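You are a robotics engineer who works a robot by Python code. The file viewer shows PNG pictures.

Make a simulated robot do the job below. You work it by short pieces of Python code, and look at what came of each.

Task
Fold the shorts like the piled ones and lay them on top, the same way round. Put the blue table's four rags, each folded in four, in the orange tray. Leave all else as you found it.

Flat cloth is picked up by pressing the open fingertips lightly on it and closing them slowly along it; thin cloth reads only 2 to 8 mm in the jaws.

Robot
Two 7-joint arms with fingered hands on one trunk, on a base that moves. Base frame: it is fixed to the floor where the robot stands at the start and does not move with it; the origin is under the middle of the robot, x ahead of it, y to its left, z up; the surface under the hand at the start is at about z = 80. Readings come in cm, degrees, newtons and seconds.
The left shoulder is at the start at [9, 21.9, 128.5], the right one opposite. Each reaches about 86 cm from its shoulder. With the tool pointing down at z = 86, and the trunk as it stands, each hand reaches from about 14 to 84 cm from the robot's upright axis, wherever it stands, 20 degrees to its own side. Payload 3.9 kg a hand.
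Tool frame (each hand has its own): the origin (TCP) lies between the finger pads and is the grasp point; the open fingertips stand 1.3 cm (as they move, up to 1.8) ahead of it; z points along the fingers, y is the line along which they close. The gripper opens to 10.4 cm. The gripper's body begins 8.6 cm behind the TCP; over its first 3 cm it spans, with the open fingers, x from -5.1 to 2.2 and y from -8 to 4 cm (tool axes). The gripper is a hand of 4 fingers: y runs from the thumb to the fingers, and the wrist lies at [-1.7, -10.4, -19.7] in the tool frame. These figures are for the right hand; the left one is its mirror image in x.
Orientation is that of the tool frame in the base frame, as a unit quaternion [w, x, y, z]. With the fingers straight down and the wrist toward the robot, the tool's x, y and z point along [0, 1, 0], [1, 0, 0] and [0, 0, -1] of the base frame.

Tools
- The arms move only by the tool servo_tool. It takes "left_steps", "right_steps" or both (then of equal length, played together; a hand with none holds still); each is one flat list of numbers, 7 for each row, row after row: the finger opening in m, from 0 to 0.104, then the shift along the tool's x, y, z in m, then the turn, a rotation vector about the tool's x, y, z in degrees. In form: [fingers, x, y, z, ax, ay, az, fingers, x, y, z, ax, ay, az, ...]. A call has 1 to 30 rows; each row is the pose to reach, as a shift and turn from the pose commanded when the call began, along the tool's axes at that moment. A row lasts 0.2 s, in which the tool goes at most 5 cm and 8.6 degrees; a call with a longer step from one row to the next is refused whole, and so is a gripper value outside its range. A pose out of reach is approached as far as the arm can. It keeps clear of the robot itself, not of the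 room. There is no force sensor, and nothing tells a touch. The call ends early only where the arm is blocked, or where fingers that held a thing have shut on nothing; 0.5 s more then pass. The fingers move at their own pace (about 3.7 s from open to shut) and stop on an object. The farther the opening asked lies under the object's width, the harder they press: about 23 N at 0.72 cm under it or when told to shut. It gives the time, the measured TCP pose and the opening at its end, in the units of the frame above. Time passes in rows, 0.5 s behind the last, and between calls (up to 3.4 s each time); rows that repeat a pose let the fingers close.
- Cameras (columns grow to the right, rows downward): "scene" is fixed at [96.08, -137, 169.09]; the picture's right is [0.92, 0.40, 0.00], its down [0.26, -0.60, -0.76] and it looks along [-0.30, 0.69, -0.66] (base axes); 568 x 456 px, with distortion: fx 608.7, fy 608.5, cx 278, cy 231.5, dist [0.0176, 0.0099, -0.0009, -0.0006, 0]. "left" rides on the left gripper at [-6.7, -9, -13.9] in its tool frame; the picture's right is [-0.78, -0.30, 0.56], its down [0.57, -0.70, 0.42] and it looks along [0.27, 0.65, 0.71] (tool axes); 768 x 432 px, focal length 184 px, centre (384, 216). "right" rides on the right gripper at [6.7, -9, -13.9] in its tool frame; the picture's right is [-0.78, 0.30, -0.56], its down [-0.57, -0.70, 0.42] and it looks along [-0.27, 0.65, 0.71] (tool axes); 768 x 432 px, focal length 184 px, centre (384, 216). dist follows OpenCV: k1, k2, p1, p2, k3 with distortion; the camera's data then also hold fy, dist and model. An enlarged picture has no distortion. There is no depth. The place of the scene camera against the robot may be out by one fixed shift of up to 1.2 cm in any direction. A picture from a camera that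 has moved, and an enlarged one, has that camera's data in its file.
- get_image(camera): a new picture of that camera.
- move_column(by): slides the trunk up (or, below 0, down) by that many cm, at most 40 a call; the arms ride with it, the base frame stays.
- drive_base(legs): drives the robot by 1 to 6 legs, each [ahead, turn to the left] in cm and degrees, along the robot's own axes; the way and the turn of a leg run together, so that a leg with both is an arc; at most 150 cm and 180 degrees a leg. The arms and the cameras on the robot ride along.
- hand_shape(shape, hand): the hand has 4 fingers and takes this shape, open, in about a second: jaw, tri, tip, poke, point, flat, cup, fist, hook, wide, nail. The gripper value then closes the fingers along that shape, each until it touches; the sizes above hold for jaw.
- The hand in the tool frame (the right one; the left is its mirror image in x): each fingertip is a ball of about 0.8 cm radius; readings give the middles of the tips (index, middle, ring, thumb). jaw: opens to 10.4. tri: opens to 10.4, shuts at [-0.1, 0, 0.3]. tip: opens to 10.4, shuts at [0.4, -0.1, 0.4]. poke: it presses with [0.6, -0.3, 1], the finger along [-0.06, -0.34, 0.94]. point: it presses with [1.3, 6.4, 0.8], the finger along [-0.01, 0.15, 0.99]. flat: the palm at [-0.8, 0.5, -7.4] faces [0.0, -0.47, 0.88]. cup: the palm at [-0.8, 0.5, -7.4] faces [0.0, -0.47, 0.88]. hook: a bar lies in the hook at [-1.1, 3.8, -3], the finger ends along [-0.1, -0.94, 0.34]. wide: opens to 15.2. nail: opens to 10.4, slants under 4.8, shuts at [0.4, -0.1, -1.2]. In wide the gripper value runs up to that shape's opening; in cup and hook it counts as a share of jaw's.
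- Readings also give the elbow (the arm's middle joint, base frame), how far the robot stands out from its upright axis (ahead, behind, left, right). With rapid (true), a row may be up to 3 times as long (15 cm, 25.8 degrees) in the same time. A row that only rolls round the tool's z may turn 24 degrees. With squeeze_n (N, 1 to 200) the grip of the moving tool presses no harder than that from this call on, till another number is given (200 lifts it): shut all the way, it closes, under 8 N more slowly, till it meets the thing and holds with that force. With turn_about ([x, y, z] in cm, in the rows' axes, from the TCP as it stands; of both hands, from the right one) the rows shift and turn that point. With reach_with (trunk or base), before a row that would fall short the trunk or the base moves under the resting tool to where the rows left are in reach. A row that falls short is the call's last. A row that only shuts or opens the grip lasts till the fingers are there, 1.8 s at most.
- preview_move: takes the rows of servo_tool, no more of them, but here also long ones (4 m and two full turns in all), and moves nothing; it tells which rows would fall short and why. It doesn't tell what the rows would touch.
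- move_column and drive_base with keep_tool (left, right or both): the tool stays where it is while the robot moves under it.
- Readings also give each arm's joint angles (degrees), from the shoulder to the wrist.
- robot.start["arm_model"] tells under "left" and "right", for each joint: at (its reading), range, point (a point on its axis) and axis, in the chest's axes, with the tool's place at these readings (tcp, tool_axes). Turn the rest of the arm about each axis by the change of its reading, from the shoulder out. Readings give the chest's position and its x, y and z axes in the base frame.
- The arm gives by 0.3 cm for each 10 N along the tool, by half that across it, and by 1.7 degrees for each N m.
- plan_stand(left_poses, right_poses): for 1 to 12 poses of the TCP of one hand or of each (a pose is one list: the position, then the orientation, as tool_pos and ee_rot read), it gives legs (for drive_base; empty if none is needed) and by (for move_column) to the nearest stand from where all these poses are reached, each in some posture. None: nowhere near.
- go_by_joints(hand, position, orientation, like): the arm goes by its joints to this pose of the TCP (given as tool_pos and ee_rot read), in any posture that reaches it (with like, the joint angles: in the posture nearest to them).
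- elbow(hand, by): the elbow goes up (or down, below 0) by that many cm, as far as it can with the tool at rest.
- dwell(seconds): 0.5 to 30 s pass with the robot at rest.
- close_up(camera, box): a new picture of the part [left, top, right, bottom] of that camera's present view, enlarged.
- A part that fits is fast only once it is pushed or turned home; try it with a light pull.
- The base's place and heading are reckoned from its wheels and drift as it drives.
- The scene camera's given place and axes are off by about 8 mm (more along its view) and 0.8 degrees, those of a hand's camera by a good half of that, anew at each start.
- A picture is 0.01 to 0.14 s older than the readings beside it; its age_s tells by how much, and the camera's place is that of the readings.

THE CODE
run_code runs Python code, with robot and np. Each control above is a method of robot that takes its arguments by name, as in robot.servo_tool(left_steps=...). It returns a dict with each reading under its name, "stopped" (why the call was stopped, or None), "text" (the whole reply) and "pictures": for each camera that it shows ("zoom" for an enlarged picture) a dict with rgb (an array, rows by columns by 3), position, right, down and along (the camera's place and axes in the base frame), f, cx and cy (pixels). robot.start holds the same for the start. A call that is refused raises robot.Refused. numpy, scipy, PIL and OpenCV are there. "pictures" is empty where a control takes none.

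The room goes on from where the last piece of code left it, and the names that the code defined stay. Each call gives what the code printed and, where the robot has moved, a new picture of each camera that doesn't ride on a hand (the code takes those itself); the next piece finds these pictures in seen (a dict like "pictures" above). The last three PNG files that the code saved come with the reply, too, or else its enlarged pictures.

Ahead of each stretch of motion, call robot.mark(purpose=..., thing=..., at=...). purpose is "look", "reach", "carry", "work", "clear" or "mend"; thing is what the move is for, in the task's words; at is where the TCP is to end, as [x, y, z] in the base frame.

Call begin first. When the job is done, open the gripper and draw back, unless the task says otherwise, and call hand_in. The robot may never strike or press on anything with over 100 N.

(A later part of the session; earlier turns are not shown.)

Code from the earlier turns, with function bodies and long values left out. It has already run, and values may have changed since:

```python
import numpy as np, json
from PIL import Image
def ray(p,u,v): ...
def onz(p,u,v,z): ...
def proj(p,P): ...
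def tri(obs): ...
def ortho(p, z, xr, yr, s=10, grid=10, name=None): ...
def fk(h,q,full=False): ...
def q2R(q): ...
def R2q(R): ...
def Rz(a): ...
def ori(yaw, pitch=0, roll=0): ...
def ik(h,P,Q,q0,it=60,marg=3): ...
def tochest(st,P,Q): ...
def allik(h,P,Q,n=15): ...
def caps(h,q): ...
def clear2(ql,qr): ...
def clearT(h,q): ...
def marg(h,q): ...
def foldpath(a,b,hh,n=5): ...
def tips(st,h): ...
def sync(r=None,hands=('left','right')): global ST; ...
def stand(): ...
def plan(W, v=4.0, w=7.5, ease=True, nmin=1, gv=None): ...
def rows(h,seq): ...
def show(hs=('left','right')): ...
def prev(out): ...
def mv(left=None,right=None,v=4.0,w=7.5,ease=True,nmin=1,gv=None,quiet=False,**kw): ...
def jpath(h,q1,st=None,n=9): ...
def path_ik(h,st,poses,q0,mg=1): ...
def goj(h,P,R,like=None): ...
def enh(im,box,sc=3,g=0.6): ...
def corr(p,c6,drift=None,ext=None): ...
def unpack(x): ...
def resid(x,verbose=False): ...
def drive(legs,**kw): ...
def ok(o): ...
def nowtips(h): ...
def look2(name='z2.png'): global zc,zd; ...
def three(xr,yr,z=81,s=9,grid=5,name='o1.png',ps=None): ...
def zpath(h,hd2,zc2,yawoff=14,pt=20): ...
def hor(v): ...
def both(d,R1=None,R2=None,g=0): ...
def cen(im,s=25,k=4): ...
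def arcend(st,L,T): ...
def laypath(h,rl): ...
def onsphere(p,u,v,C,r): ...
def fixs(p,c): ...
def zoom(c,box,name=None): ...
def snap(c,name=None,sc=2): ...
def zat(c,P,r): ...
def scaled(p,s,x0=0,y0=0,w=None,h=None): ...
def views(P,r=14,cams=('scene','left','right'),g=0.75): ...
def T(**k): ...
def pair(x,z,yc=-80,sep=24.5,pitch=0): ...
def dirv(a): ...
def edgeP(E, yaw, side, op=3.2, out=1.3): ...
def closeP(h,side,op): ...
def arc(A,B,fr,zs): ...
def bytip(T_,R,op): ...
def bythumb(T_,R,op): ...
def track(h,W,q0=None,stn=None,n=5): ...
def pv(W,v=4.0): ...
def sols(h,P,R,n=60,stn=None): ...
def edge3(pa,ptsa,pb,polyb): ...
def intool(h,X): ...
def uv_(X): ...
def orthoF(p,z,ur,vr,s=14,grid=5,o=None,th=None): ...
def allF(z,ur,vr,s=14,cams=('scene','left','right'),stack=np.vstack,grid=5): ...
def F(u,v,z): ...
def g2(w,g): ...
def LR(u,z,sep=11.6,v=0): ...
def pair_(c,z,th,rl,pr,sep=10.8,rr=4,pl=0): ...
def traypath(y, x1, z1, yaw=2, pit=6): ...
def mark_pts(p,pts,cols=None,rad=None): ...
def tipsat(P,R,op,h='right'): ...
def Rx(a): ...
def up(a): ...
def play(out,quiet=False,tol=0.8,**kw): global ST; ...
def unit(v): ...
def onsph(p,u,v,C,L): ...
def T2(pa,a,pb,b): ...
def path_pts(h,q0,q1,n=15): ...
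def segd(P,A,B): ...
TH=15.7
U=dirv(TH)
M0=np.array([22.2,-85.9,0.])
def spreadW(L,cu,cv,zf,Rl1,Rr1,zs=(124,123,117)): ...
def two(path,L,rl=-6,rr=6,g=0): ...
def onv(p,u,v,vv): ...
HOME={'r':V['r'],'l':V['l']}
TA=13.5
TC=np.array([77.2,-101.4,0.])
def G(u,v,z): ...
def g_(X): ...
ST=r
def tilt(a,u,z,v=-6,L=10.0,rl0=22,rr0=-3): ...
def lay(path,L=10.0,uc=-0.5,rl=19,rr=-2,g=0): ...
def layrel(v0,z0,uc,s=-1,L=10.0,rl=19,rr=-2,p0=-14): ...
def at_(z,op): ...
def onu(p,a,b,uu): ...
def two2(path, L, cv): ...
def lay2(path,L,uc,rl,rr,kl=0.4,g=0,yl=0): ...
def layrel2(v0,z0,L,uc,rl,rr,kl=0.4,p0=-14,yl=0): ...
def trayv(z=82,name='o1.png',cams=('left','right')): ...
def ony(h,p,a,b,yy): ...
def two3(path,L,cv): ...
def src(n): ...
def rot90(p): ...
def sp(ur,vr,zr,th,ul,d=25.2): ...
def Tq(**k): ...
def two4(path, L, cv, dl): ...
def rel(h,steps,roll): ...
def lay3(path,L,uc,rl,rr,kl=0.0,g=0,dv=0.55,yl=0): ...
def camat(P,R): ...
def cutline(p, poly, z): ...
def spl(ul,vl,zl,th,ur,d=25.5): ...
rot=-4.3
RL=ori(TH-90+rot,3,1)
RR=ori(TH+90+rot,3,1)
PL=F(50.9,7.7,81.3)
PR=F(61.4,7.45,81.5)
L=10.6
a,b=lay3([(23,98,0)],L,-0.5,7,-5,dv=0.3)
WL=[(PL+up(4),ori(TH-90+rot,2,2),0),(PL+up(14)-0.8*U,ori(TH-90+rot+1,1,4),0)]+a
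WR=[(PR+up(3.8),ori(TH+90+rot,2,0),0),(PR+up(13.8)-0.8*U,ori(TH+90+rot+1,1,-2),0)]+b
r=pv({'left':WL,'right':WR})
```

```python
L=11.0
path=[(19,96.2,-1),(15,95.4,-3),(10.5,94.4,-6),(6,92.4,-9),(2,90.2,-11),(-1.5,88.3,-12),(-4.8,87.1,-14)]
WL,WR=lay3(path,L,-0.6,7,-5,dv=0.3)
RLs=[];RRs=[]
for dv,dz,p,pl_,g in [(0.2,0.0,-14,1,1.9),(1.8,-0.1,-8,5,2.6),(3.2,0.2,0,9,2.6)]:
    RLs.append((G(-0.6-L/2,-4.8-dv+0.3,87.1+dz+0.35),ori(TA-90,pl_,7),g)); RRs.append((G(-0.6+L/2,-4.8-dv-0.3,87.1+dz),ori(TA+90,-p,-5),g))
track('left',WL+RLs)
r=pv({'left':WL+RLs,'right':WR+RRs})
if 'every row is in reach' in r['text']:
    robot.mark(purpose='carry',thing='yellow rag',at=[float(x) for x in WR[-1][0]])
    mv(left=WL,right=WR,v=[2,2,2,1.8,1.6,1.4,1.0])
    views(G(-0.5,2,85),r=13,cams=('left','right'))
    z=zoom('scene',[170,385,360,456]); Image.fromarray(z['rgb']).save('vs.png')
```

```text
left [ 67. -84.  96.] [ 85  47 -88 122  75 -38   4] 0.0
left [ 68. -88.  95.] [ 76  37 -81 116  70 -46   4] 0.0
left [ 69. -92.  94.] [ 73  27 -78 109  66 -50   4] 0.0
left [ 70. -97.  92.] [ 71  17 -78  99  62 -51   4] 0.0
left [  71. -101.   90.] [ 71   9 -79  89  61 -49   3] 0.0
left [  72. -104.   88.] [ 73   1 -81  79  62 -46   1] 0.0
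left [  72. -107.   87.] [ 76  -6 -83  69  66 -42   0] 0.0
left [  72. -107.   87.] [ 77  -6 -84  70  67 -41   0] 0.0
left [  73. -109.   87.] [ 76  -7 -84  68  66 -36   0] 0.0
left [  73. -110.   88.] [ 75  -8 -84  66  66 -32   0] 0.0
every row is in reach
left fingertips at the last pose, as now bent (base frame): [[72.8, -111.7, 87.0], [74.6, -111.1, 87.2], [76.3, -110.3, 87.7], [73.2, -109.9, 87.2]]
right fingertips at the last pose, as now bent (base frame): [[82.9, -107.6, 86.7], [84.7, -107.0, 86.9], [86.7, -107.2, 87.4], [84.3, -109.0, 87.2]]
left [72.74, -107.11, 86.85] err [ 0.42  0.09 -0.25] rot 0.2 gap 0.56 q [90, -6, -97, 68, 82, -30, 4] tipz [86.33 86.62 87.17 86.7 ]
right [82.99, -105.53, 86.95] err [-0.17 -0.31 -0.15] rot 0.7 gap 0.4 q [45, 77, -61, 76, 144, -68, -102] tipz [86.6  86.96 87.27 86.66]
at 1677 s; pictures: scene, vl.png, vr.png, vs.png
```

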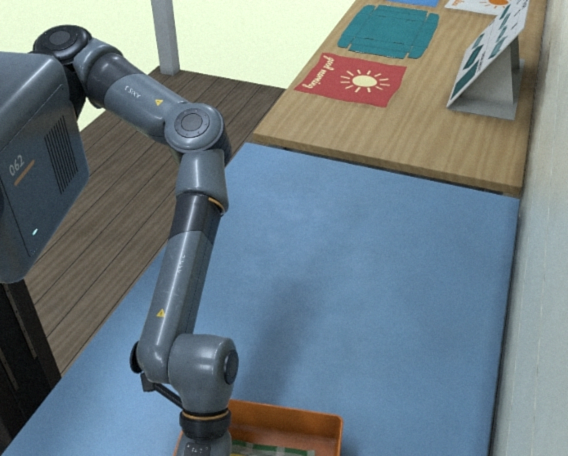

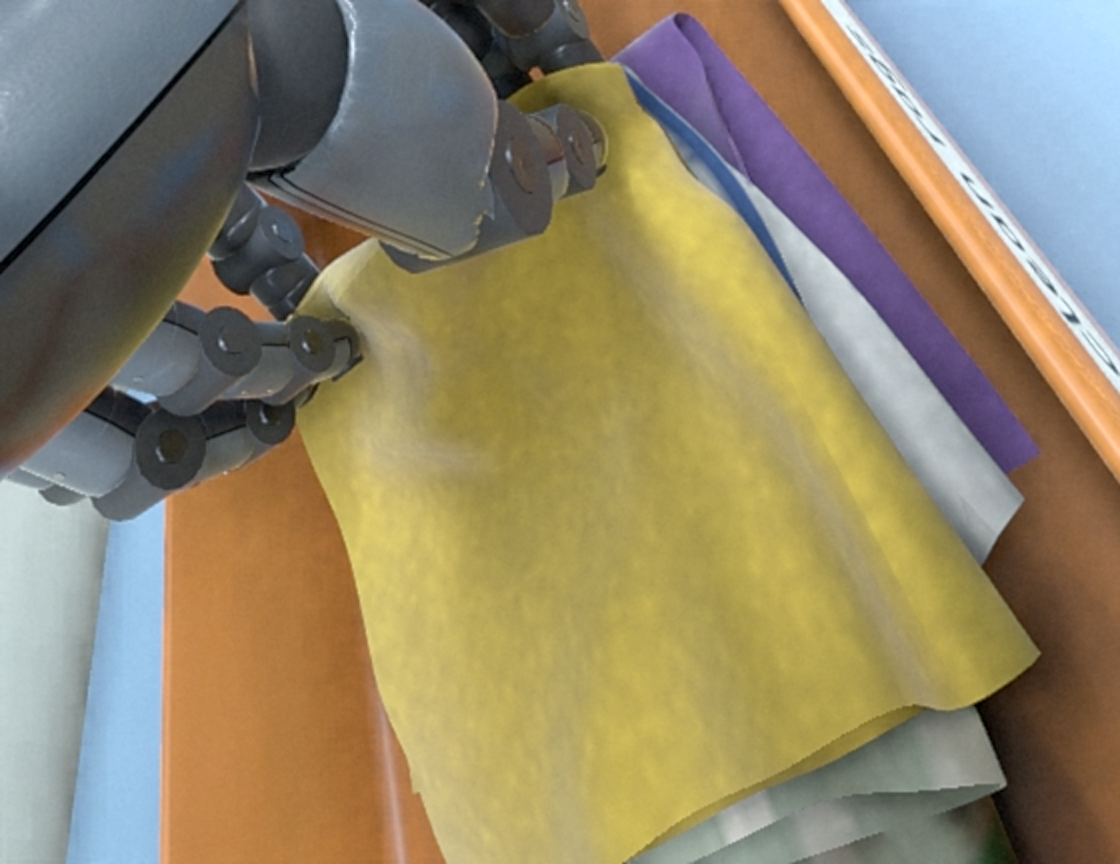

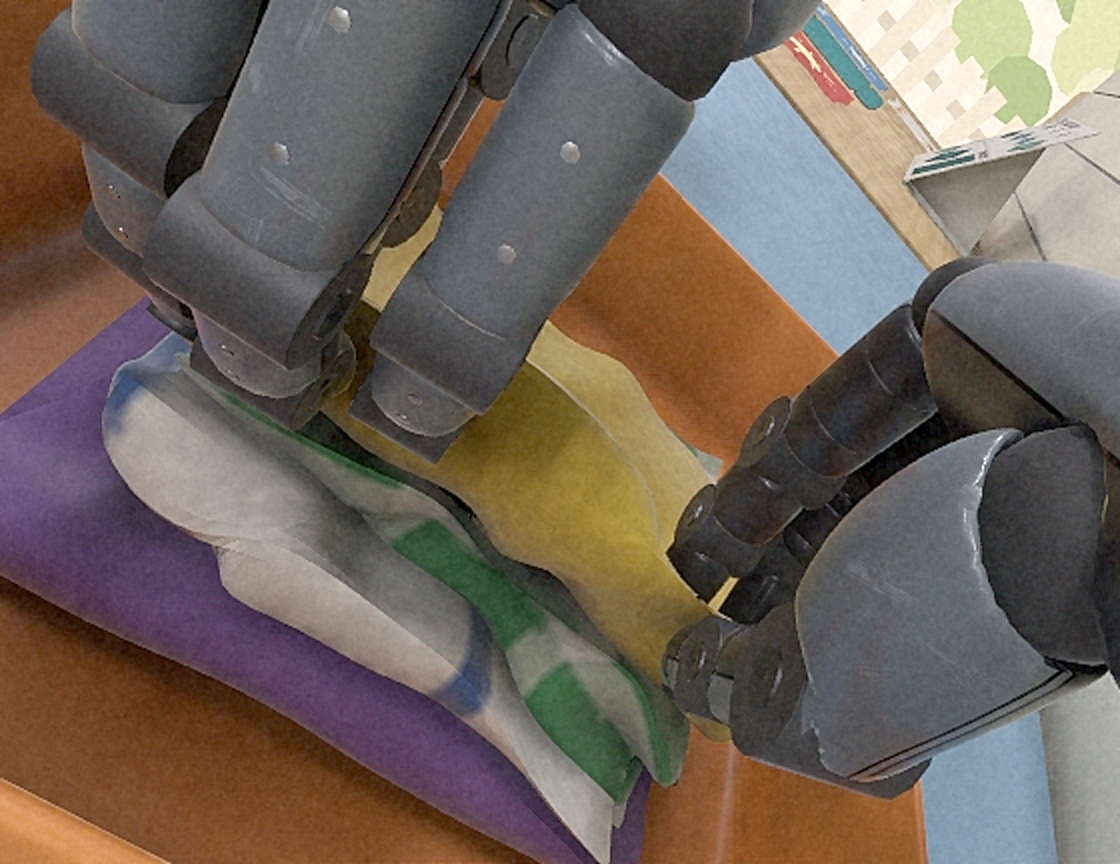

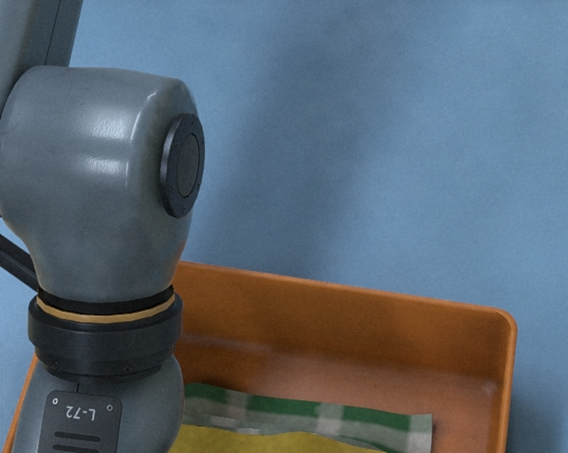

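```python
WL=RLs+[(G(-6,-6.8,92),ori(TA-90,8,6),3.0),(G(-6,5,101),ori(TA-85,3,3),3.2)]
WR=RRs+[(G(5.3,-8.4,92),ori(TA+88,0,-3),3.0),(G(6,-7,102),ori(TA+70,0,5),3.0)]
r=pv({'left':WL,'right':WR})
if 'every row is in reach' in r['text']:
    robot.mark(purpose='clear',thing='yellow rag',at=[float(x) for x in WR[-1][0]])
    mv(left=WL,right=WR,v=[1,1.2,1.2,2,3.5],gv=0.5)
    trayv(85); views(G(0,1,85),r=13,cams=('left','right'))
```

```text
every row is in reach
left fingertips at the last pose, as now bent (base frame): [[70.0, -99.3, 100.4], [71.8, -98.6, 100.4], [73.5, -97.7, 100.8], [70.3, -97.6, 100.6]]
right fingertips at the last pose, as now bent (base frame): [[84.0, -105.8, 101.5], [85.9, -105.9, 101.4], [87.7, -106.7, 101.6], [84.8, -107.6, 101.8]]
left [70.43, -97.98, 100.71] err [ 0.23 -0.04 -0.29] rot 0.3 gap 3.0 q [95, 23, -86, 102, 81, -38, 16] tipz [100.44 100.47 100.95 100.31]
right [84.75, -106.92, 101.99] err [ 0.08 -0.11 -0.01] rot 0.6 gap 2.96 q [65, 91, -66, 90, 134, -69, -60] tipz [101.68 101.43 101.74 101.66]
at 1681 s; pictures: scene, o1.png, vl.png, vr.png
```

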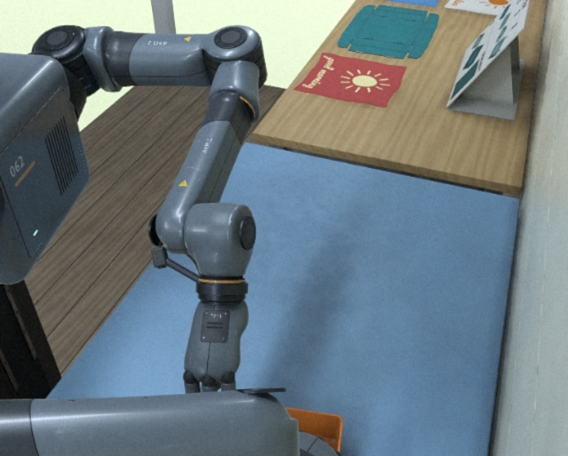

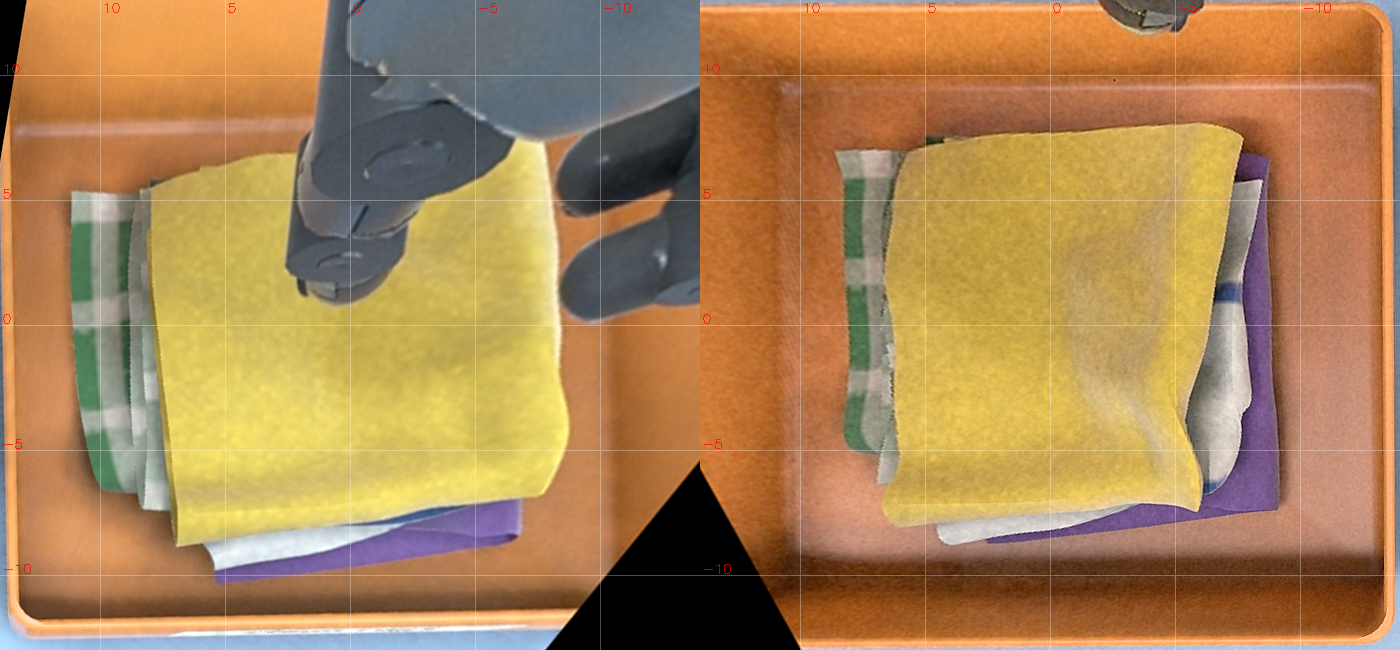

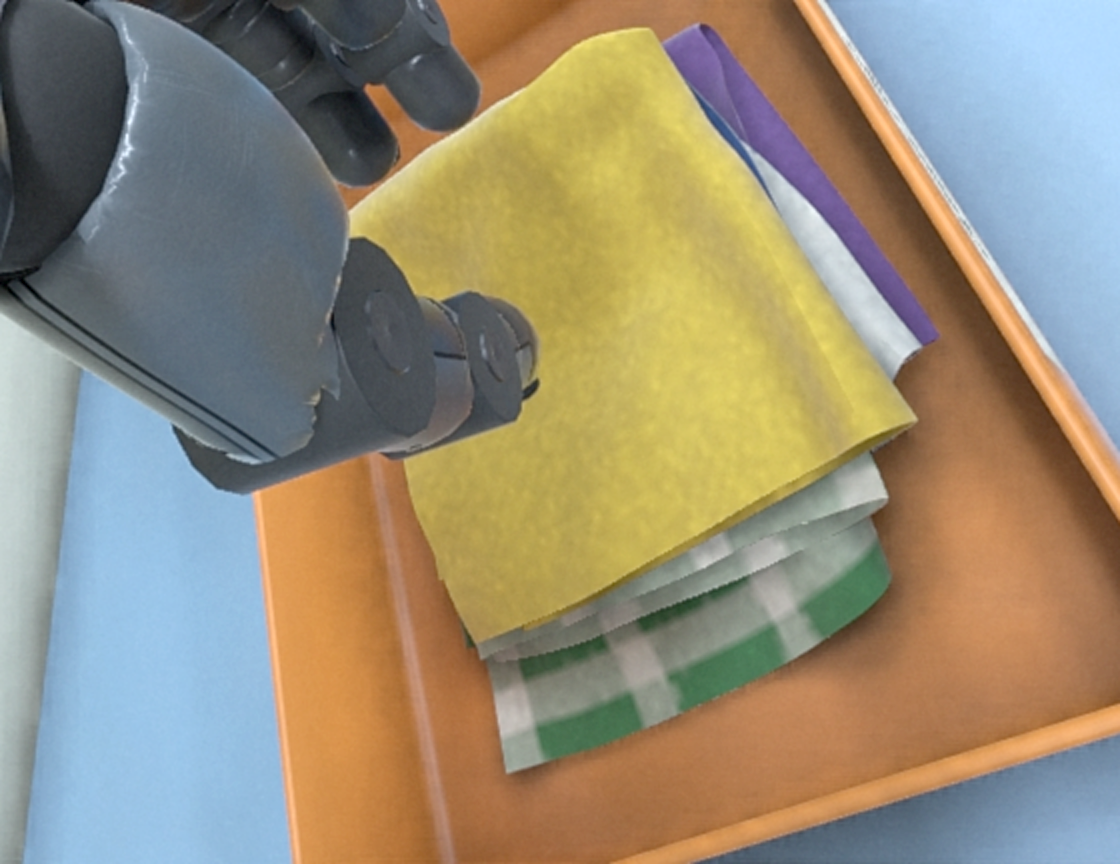

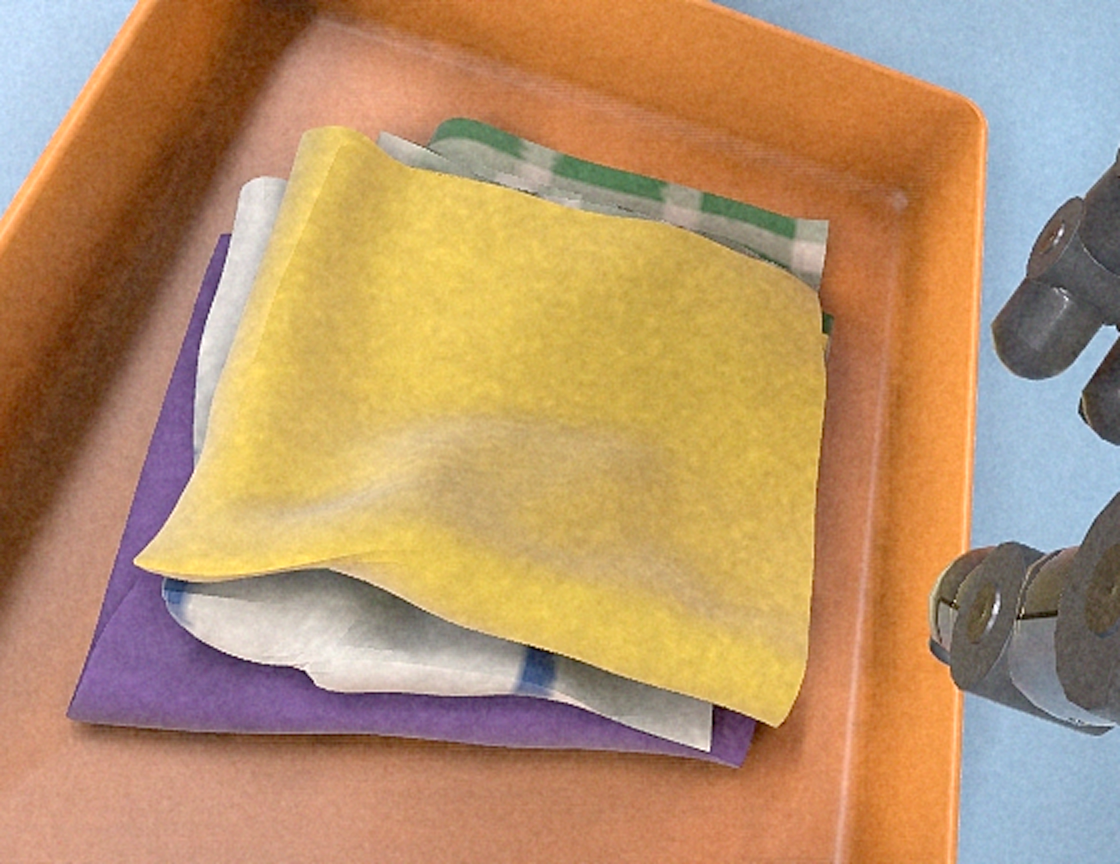

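```python
P={'near end':((916,420),(300,133)),'far end':((478,643),(820,292)),'fold near':((650,28),(133,562)),'fold mid':((565,52),(330,568))}
for k,(a,b) in P.items():
    X,e=Tq(l=a,r=b); print(k,g_(X),round(e,2))
print(HOME, TC, TA, M0)
pr=snap('right'); pl=snap('left')
Image.fromarray(np.vstack([pl['rgb'],pr['rgb']])).save('o1.png')
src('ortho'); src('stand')
print({k:v for k,v in ST.items() if k not in('pictures','text')})
```

```text
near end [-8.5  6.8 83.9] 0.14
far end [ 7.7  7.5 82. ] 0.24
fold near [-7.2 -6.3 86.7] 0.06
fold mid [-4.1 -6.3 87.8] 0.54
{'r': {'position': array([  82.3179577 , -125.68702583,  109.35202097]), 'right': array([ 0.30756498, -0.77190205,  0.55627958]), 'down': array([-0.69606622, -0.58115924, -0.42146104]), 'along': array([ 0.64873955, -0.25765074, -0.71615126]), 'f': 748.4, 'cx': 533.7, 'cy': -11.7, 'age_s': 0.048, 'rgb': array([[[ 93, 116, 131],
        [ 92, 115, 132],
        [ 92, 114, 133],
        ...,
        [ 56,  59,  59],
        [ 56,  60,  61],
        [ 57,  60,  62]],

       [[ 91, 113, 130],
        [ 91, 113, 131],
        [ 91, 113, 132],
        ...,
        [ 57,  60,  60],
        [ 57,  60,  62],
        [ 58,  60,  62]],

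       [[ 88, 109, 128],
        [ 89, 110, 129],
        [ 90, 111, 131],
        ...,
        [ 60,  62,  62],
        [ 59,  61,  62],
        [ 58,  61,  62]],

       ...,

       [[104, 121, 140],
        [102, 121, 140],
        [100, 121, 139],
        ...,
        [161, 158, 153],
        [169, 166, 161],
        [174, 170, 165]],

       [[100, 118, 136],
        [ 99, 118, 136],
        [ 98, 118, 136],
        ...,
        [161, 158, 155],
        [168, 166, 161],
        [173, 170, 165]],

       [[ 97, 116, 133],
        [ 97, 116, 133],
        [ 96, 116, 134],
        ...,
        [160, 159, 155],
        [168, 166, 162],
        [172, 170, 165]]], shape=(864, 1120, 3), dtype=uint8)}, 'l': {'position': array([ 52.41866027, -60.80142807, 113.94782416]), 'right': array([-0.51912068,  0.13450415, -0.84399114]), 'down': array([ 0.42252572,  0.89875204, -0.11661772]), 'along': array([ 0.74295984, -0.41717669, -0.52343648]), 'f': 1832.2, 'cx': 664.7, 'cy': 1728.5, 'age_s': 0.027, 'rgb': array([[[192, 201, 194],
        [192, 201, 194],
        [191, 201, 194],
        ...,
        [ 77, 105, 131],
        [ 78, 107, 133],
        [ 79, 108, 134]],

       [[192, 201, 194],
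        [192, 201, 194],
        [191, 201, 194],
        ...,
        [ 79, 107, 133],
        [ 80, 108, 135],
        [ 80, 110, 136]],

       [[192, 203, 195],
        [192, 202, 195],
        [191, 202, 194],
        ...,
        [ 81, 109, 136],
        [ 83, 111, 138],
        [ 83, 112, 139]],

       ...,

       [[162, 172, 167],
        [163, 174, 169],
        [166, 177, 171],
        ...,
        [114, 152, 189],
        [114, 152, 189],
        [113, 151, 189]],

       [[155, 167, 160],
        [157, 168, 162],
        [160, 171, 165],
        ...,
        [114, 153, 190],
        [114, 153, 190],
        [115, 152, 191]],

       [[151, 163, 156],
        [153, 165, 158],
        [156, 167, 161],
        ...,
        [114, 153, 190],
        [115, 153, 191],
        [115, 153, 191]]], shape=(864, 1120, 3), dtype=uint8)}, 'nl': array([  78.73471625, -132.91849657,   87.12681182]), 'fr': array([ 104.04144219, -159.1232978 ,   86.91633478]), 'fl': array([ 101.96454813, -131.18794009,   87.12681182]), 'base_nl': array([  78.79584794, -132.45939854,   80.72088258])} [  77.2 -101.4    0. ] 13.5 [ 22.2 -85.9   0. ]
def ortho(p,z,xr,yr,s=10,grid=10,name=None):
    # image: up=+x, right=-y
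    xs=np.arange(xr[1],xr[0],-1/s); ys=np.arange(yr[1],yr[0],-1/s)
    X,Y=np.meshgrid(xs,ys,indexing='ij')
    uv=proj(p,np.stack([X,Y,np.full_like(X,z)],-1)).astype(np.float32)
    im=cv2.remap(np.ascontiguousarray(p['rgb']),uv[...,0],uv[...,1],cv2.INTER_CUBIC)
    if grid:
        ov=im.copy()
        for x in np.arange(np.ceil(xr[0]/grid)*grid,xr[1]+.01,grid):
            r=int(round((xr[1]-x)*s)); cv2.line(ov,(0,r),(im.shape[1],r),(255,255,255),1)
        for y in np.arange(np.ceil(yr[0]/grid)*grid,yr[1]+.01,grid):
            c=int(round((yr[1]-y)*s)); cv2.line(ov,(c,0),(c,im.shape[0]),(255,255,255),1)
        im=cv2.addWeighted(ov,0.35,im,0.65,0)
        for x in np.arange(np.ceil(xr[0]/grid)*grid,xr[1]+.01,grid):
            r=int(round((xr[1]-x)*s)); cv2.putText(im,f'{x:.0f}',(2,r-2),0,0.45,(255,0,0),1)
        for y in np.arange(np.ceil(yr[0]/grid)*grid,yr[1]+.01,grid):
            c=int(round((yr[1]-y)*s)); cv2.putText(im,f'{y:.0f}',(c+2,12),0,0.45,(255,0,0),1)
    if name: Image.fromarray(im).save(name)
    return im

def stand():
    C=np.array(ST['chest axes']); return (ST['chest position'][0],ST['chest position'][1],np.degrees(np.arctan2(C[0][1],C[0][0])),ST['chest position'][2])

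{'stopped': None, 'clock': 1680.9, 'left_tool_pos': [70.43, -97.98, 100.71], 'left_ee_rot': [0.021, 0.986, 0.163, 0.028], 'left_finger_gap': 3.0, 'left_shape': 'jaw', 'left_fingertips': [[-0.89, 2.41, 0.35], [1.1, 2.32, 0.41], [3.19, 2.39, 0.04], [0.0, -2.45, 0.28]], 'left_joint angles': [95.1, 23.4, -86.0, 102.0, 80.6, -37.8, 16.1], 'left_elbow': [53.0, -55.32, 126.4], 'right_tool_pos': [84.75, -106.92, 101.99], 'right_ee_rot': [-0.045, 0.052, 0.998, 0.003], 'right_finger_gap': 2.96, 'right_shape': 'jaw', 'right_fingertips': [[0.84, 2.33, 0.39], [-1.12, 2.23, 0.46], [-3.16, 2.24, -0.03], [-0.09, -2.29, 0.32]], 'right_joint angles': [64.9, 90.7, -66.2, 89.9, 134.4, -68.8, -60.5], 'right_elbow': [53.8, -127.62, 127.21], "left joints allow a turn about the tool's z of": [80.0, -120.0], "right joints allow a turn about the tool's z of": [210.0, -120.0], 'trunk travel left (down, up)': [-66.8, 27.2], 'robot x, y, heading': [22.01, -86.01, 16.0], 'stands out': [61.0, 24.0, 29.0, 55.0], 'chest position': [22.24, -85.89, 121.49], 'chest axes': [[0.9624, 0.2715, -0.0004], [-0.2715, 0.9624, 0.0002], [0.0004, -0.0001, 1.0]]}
at 1681 s; pictures: o1.png
```

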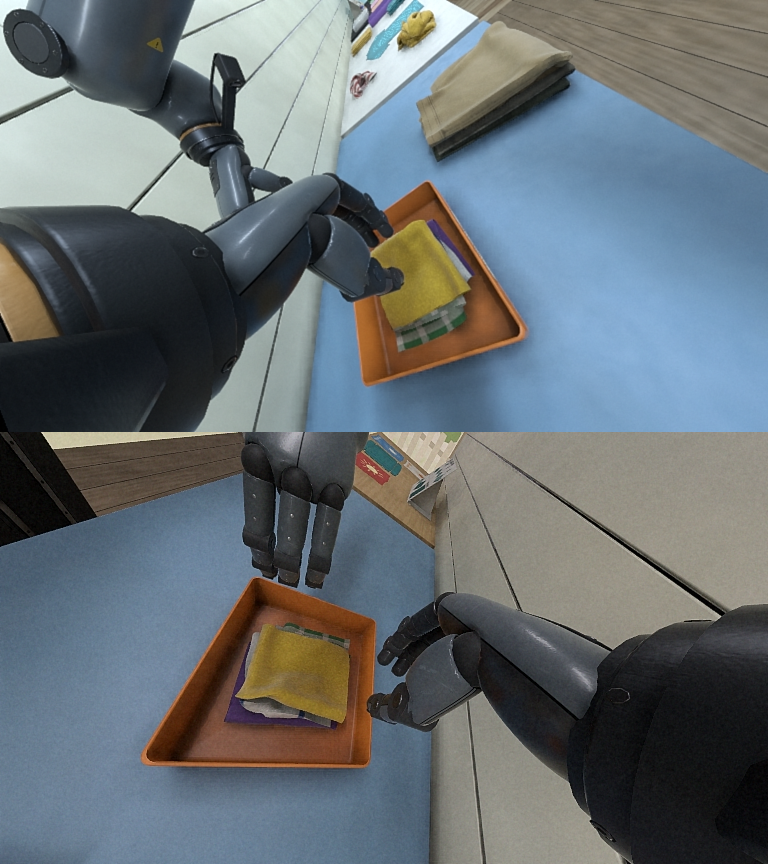

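```python
ims=[]
for c in ('left','right'):
    zc=zat(c,G(0,0,87),20); ims.append(orthoF(zc,87.0,(-15,15),(-17,17),s=22,grid=5,o=TC,th=TA))
Image.fromarray(np.hstack(ims)).save('o1.png')
a=ortho(HOME['r'],87.0,(70,112),(-168,-122),s=14,grid=5); b=ortho(HOME['l'],87.0,(70,112),(-168,-122),s=14,grid=5)
Image.fromarray(np.hstack([a,b])).save('o2.png')
zl=zoom('left',[290,0,620,300]); a=ortho(zl,80.1,(35,115),(-175,-80),s=9,grid=10); Image.fromarray(a).save('o3.png')
```

```text
at 1681 s; pictures: o1.png, o2.png, o3.png
```

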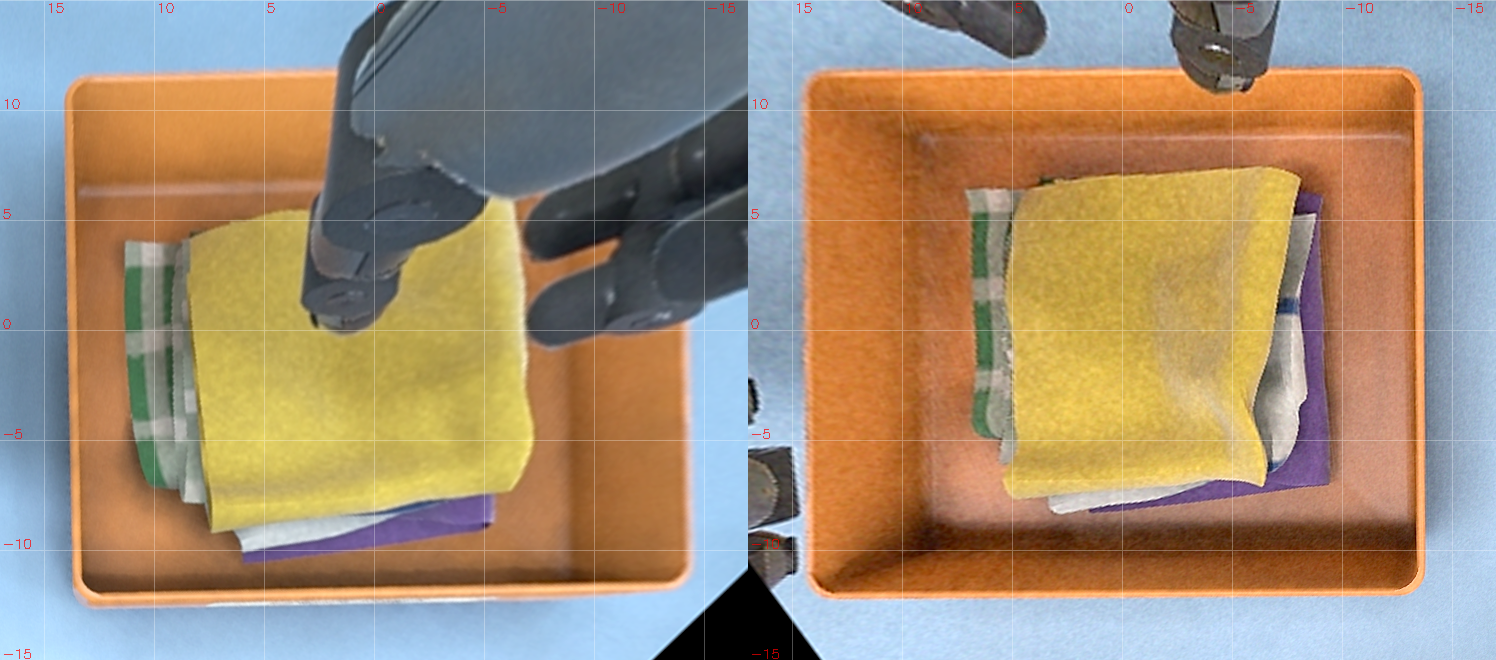

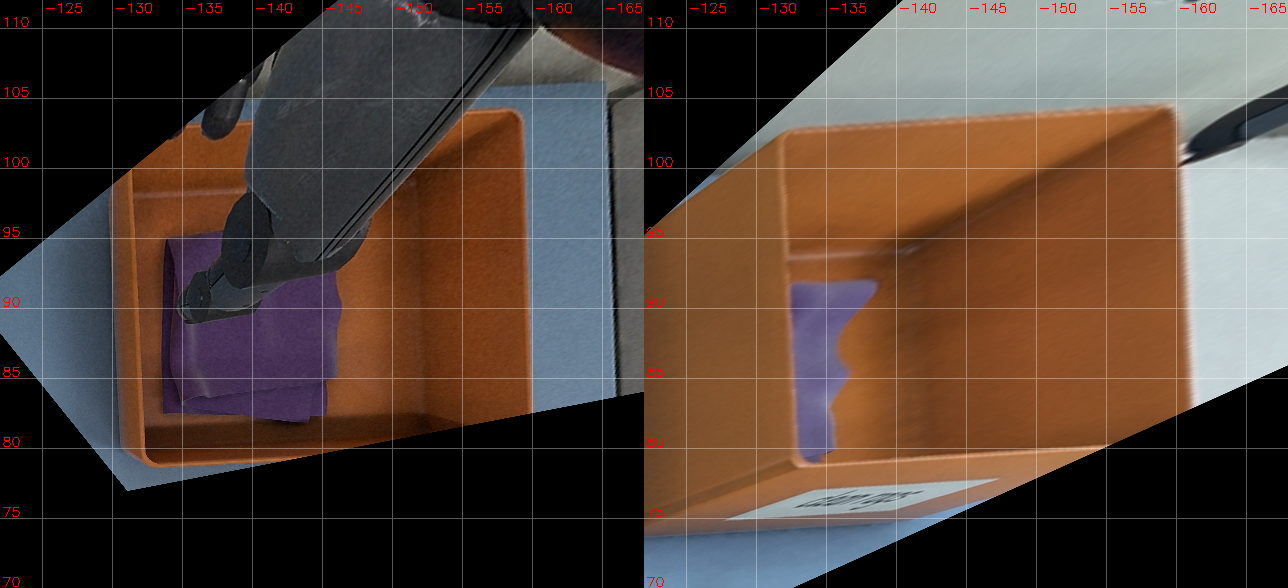

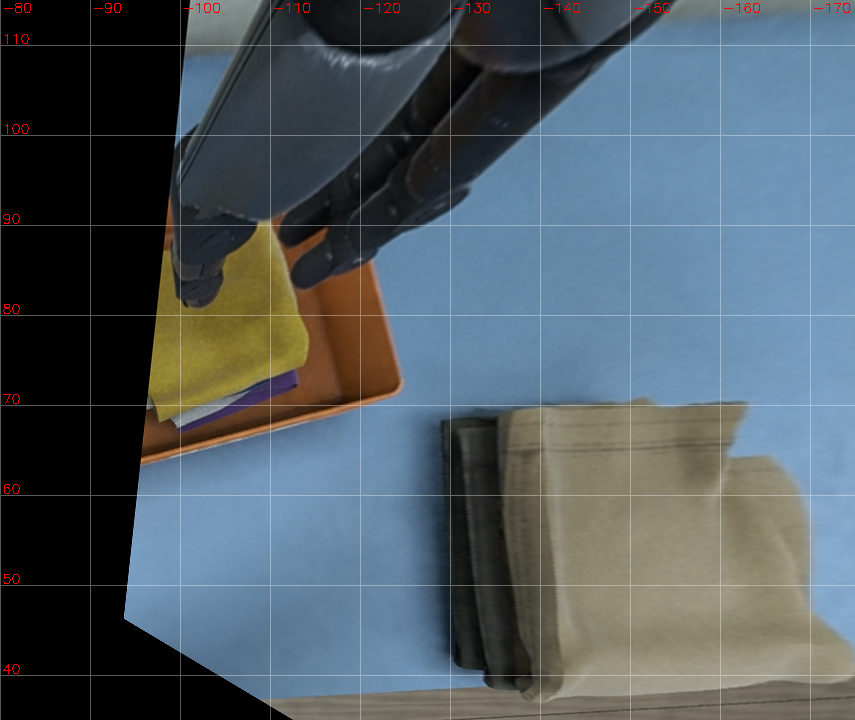

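```python
def pushpose(cx,cy,a,back=0,z=84.8):
    P=np.array([cx,cy,z])+dirv(a+90)*(16.7+back)-0.3*dirv(a); return (P,ori(a+15.4,3,0),10.4)
c0=(77.1,-101.3,14)
WR=[(G(2,9,100),ori(TA+40,2,2),8.0),pushpose(*c0,back=2.8,z=92),pushpose(*c0,back=2.0)]
WL=[(F(44,3,103),ori(TH-80,2,2),4.5),(F(45,22,104),ori(TH-72,2,0),5.5),(F(45,28,104),ori(TH-70,2,0),6.0)]
PUSH=[pushpose(*c0),pushpose(82,-111,15),pushpose(87,-123,12),pushpose(90.3,-135,6.5),pushpose(91.3,-145.3,2.5)]
track('right',WR+PUSH); track('left',WL)
r=pv({'left':WL,'right':WR})
if 'every row is in reach' in r['text']:
    robot.mark(purpose='reach',thing='orange tray (back to its place)',at=[float(x) for x in WR[-1][0]])
    mv(left=WL,right=WR,v=[4.5,4,2.2])
    print([g_(t).tolist() for t in tips(ST,'right')])
    views(G(0,15,85),r=12,cams=('scene','left'))
```

```text
right [ 77. -92. 100.] [ 54  97 -64 134  79 -36  21] 0.0
right [ 72. -82.  92.] [ 40  66 -67 135  22 -67  73] 0.0
right [ 72. -83.  85.] [ 30  61 -67 126  11 -61  71] 0.0
right [ 73. -85.  85.] [ 25  62 -62 127  12 -59  68] 0.0
right [ 77. -95.  85.] [ 19  78 -54 124  22 -41  61] 0.0
right [  83. -107.   85.] [ 18  89 -53 114  37 -24  52] 0.0
right [  88. -118.   85.] [ 27  93 -62  99  68 -15  27] 0.0
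right [  90. -129.   85.] [ 23  90 -51  82 107 -22 -14] 0.0
left [ 64. -71. 103.] [ 76  75 -72 136  94 -44  -4] 0.0
left [ 60. -53. 104.] [ 58 104 -55 131 127 -48 -40] 0.0
left [ 58. -47. 104.] [ 53 110 -53 126 136 -51 -51] 0.0
every row is in reach
left fingertips at the last pose, as now bent (base frame): [[58.8, -49.3, 103.6], [60.4, -48.1, 103.6], [62.1, -46.9, 104.0], [56.7, -44.8, 103.6]]
right fingertips at the last pose, as now bent (base frame): [[73.7, -81.5, 84.5], [74.6, -83.3, 84.5], [75.7, -85.0, 84.9], [70.1, -84.6, 84.3]]
left [58.08, -46.73, 103.9] err [ 0.14  0.04 -0.1 ] rot 0.3 gap 6.08 q [76, 110, -77, 126, 134, -51, -51] tipz [103.52 103.57 104.03 103.44]
right [72.16, -83.48, 84.69] err [-0.12 -0.25 -0.11] rot 0.5 gap 10.24 q [44, 66, -82, 127, 11, -56, 82] tipz [84.58 84.64 84.84 84.26]
[[4.2, 21.3, 84.6], [5.3, 19.2, 84.6], [5.9, 16.9, 84.8], [-6.5, 16.8, 84.3]]
at 1685 s; pictures: scene, vs.png, vl.png
```

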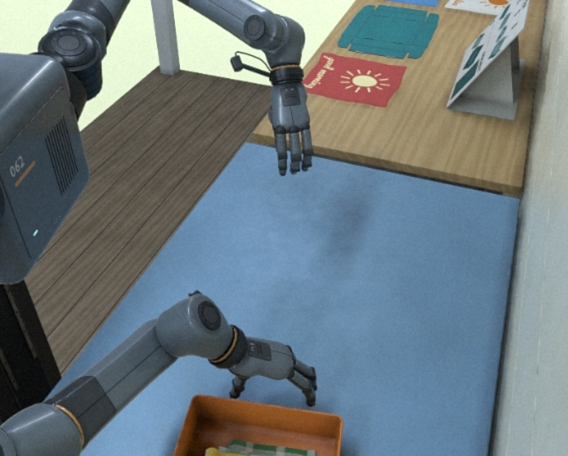

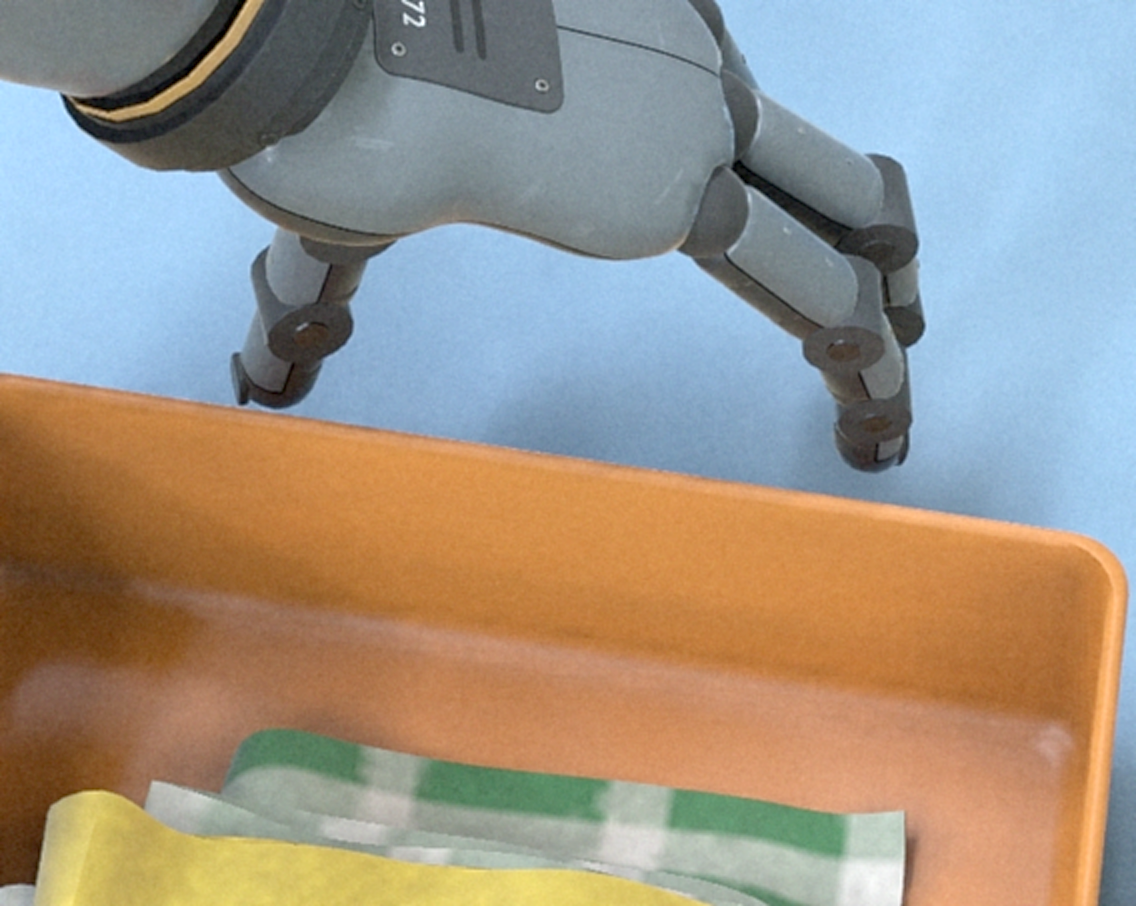

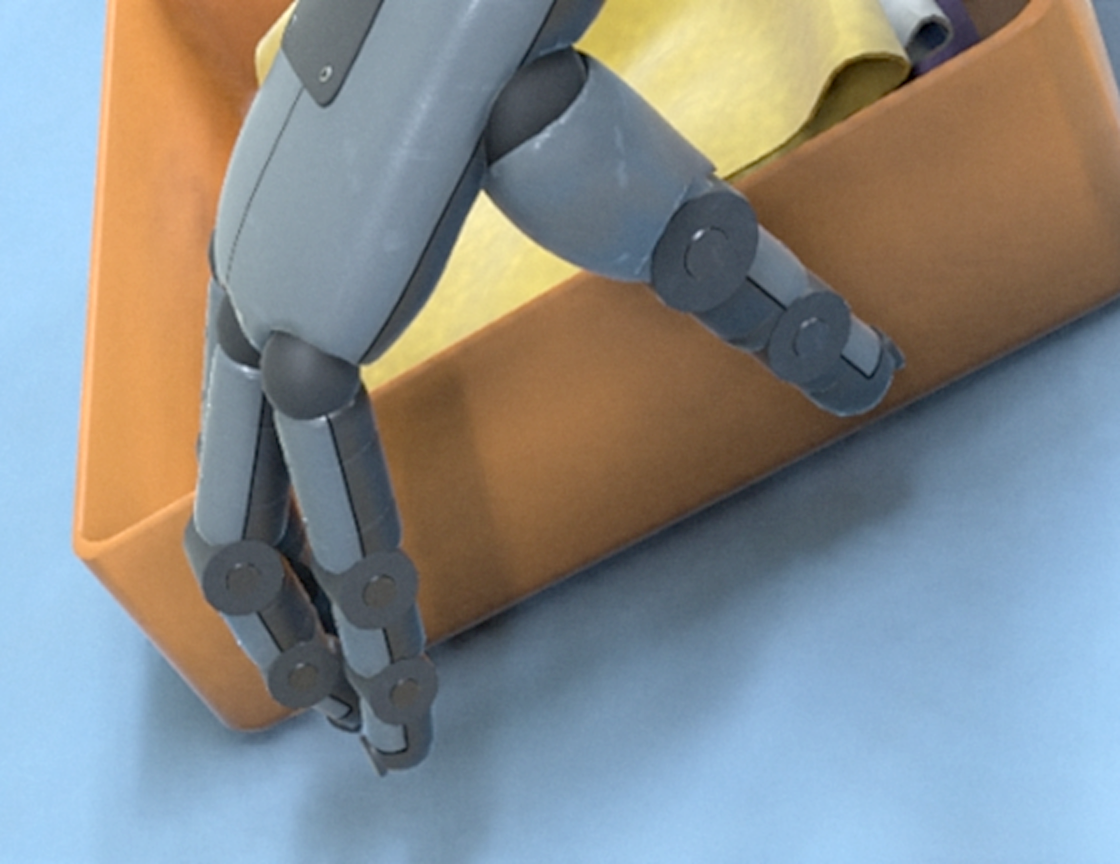

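```python
W=[pushpose(*c0),pushpose(81.4,-109.8,15)]
r=pv({'right':W+PUSH[2:]})
if 'every row is in reach' in r['text']:
    robot.mark(purpose='carry',thing='orange tray (back to its place)',at=[float(x) for x in PUSH[-1][0]])
    mv(right=W,v=[1.0,1.6])
    zl=zat('left',[78,-118,85],28); zr=zat('right',[78,-115,85],25)
    Image.fromarray(np.hstack([ortho(zl,87,(55,105),(-140,-85),s=12,grid=5),ortho(snap('right'),87,(55,105),(-140,-85),s=12,grid=5)])).save('o1.png')
    Image.fromarray(zl['rgb']).save('vl.png')
```

```text
every row is in reach
right fingertips at the last pose, as now bent (base frame): [[95.3, -125.9, 84.6], [96.5, -127.9, 84.7], [97.1, -130.2, 85.0], [84.8, -130.6, 84.3]]
right [76.71, -93.97, 84.73] err [-0.08 -0.22 -0.07] rot 0.2 gap 10.2 q [40, 84, -80, 125, 14, -36, 78] tipz [84.65 84.7  84.88 84.28]
at 1687 s; pictures: scene, o1.png, vl.png
```

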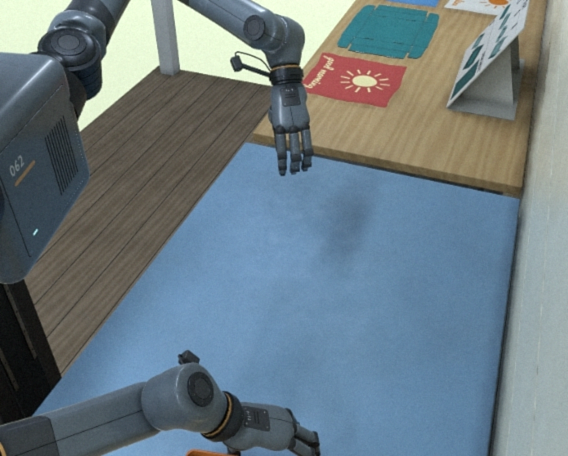

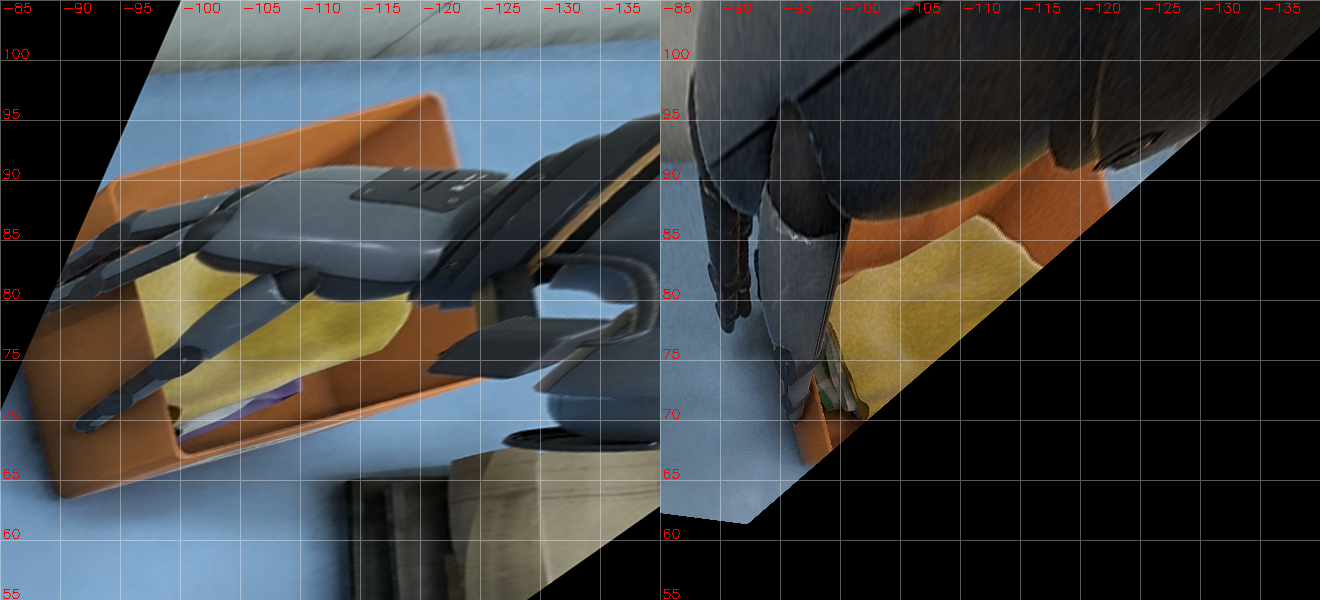

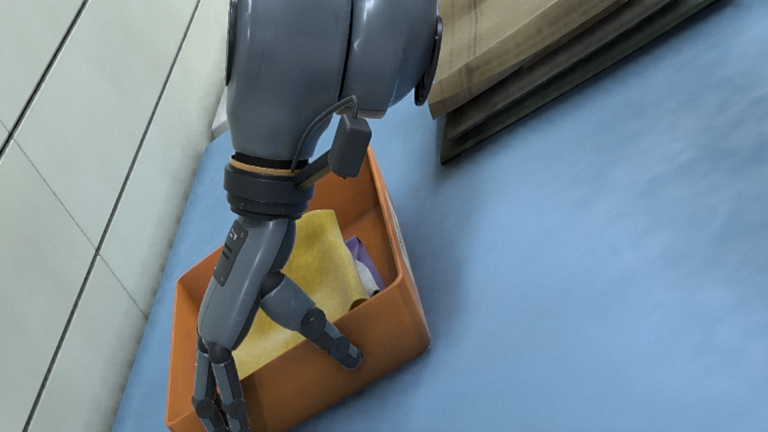

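```python
W=PUSH[2:]
mv(right=W,v=[1.9,1.9,1.4])
WR=[pushpose(91.3,-145.3,2.5,back=2.5,z=86),(np.array([84,-119,97.]),ori(20,5,0),8.0),(np.array([76,-116,106.]),ori(-5,12,0),6.0)]
track('right',WR)
zl=zat('left',[88,-140,85],25)
Image.fromarray(ortho(zl,87,(65,112),(-168,-120),s=14,grid=5)).save('o1.png')
```

```text
right [90.5, -128.74, 84.75] err [ 0.23 -0.11 -0.05] rot 0.6 gap 9.88 q [73, 89, -131, 76, 39, 17, 70] tipz [84.58 84.71 85.08 84.31]
right [  90. -126.   86.] [  53   94 -102   77    3   14   99] 0.0
right [  84. -119.   97.] [ 51 115 -86 101 -41  16 142] 0.0
right [  76. -116.  106.] [ 31 144 -68 141  13 -18 117] 1.0
at 1693 s; pictures: scene, o1.png
```

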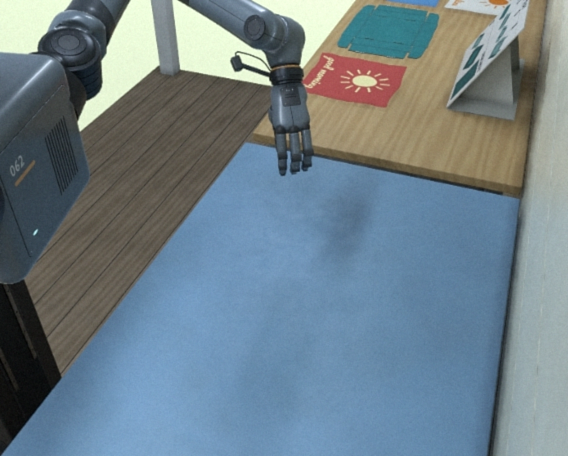

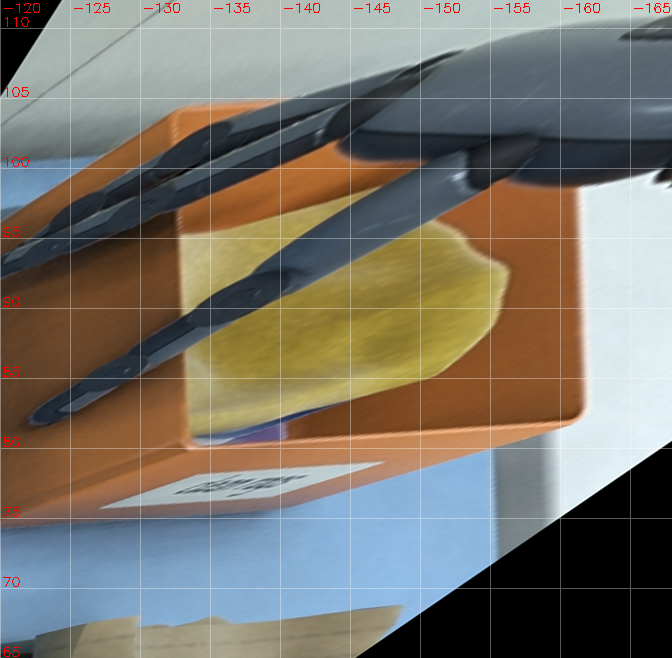

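```python
WR=[pushpose(91.3,-145.3,2.5,back=2.5,z=86.5),(np.array([87,-124,96.]),ori(0,0,0),9.0),(np.array([80,-124,104.]),ori(-35,0,0),8.0)]
track('right',WR,n=10)
r=pv({'right':WR})
if 'every row is in reach' in r['text']:
    robot.mark(purpose='clear',thing='orange tray',at=[float(x) for x in WR[-1][0]])
    mv(right=WR,v=[1.5,3,3.5])
    zr=zat('right',[91,-145,85],22); zl=zat('left',[72,-145,85],38)
    Image.fromarray(np.hstack([ortho(zr,87,(70,112),(-168,-122),s=14,grid=5),ortho(HOME['r'],87.0,(70,112),(-168,-122),s=14,grid=5)])).save('o1.png')
    Image.fromarray(snap('right')['rgb']).save('vr.png'); Image.fromarray(scaled(zl,1.5)['rgb']).save('vl.png')
```

```text
right [  90. -126.   86.] [ 46  94 -93  76  -7  16 108] 0.0
right [  87. -124.   96.] [ 109  107 -144   86  -56   22  169] 1.4
right [  80. -124.  104.] [ 30 129 -53 130  65 -49  94] 3.5
right hand would fall short: row 5, 6, 7, 8, 9, 10 (row 5: joint 3, 7 at its end (1 is at the shoulder); short by 2.9 cm and 8.0 degrees; another posture of the arm reaches the last pose; with reach_with the robot looks for a place from which the rows are in reach)
right fingertips at the last pose, as now bent (base frame): [[85.4, -126.4, 103.5], [84.5, -128.5, 103.5], [83.2, -130.5, 103.9], [75.2, -120.8, 103.8]]
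at 1693 s; pictures: scene
```

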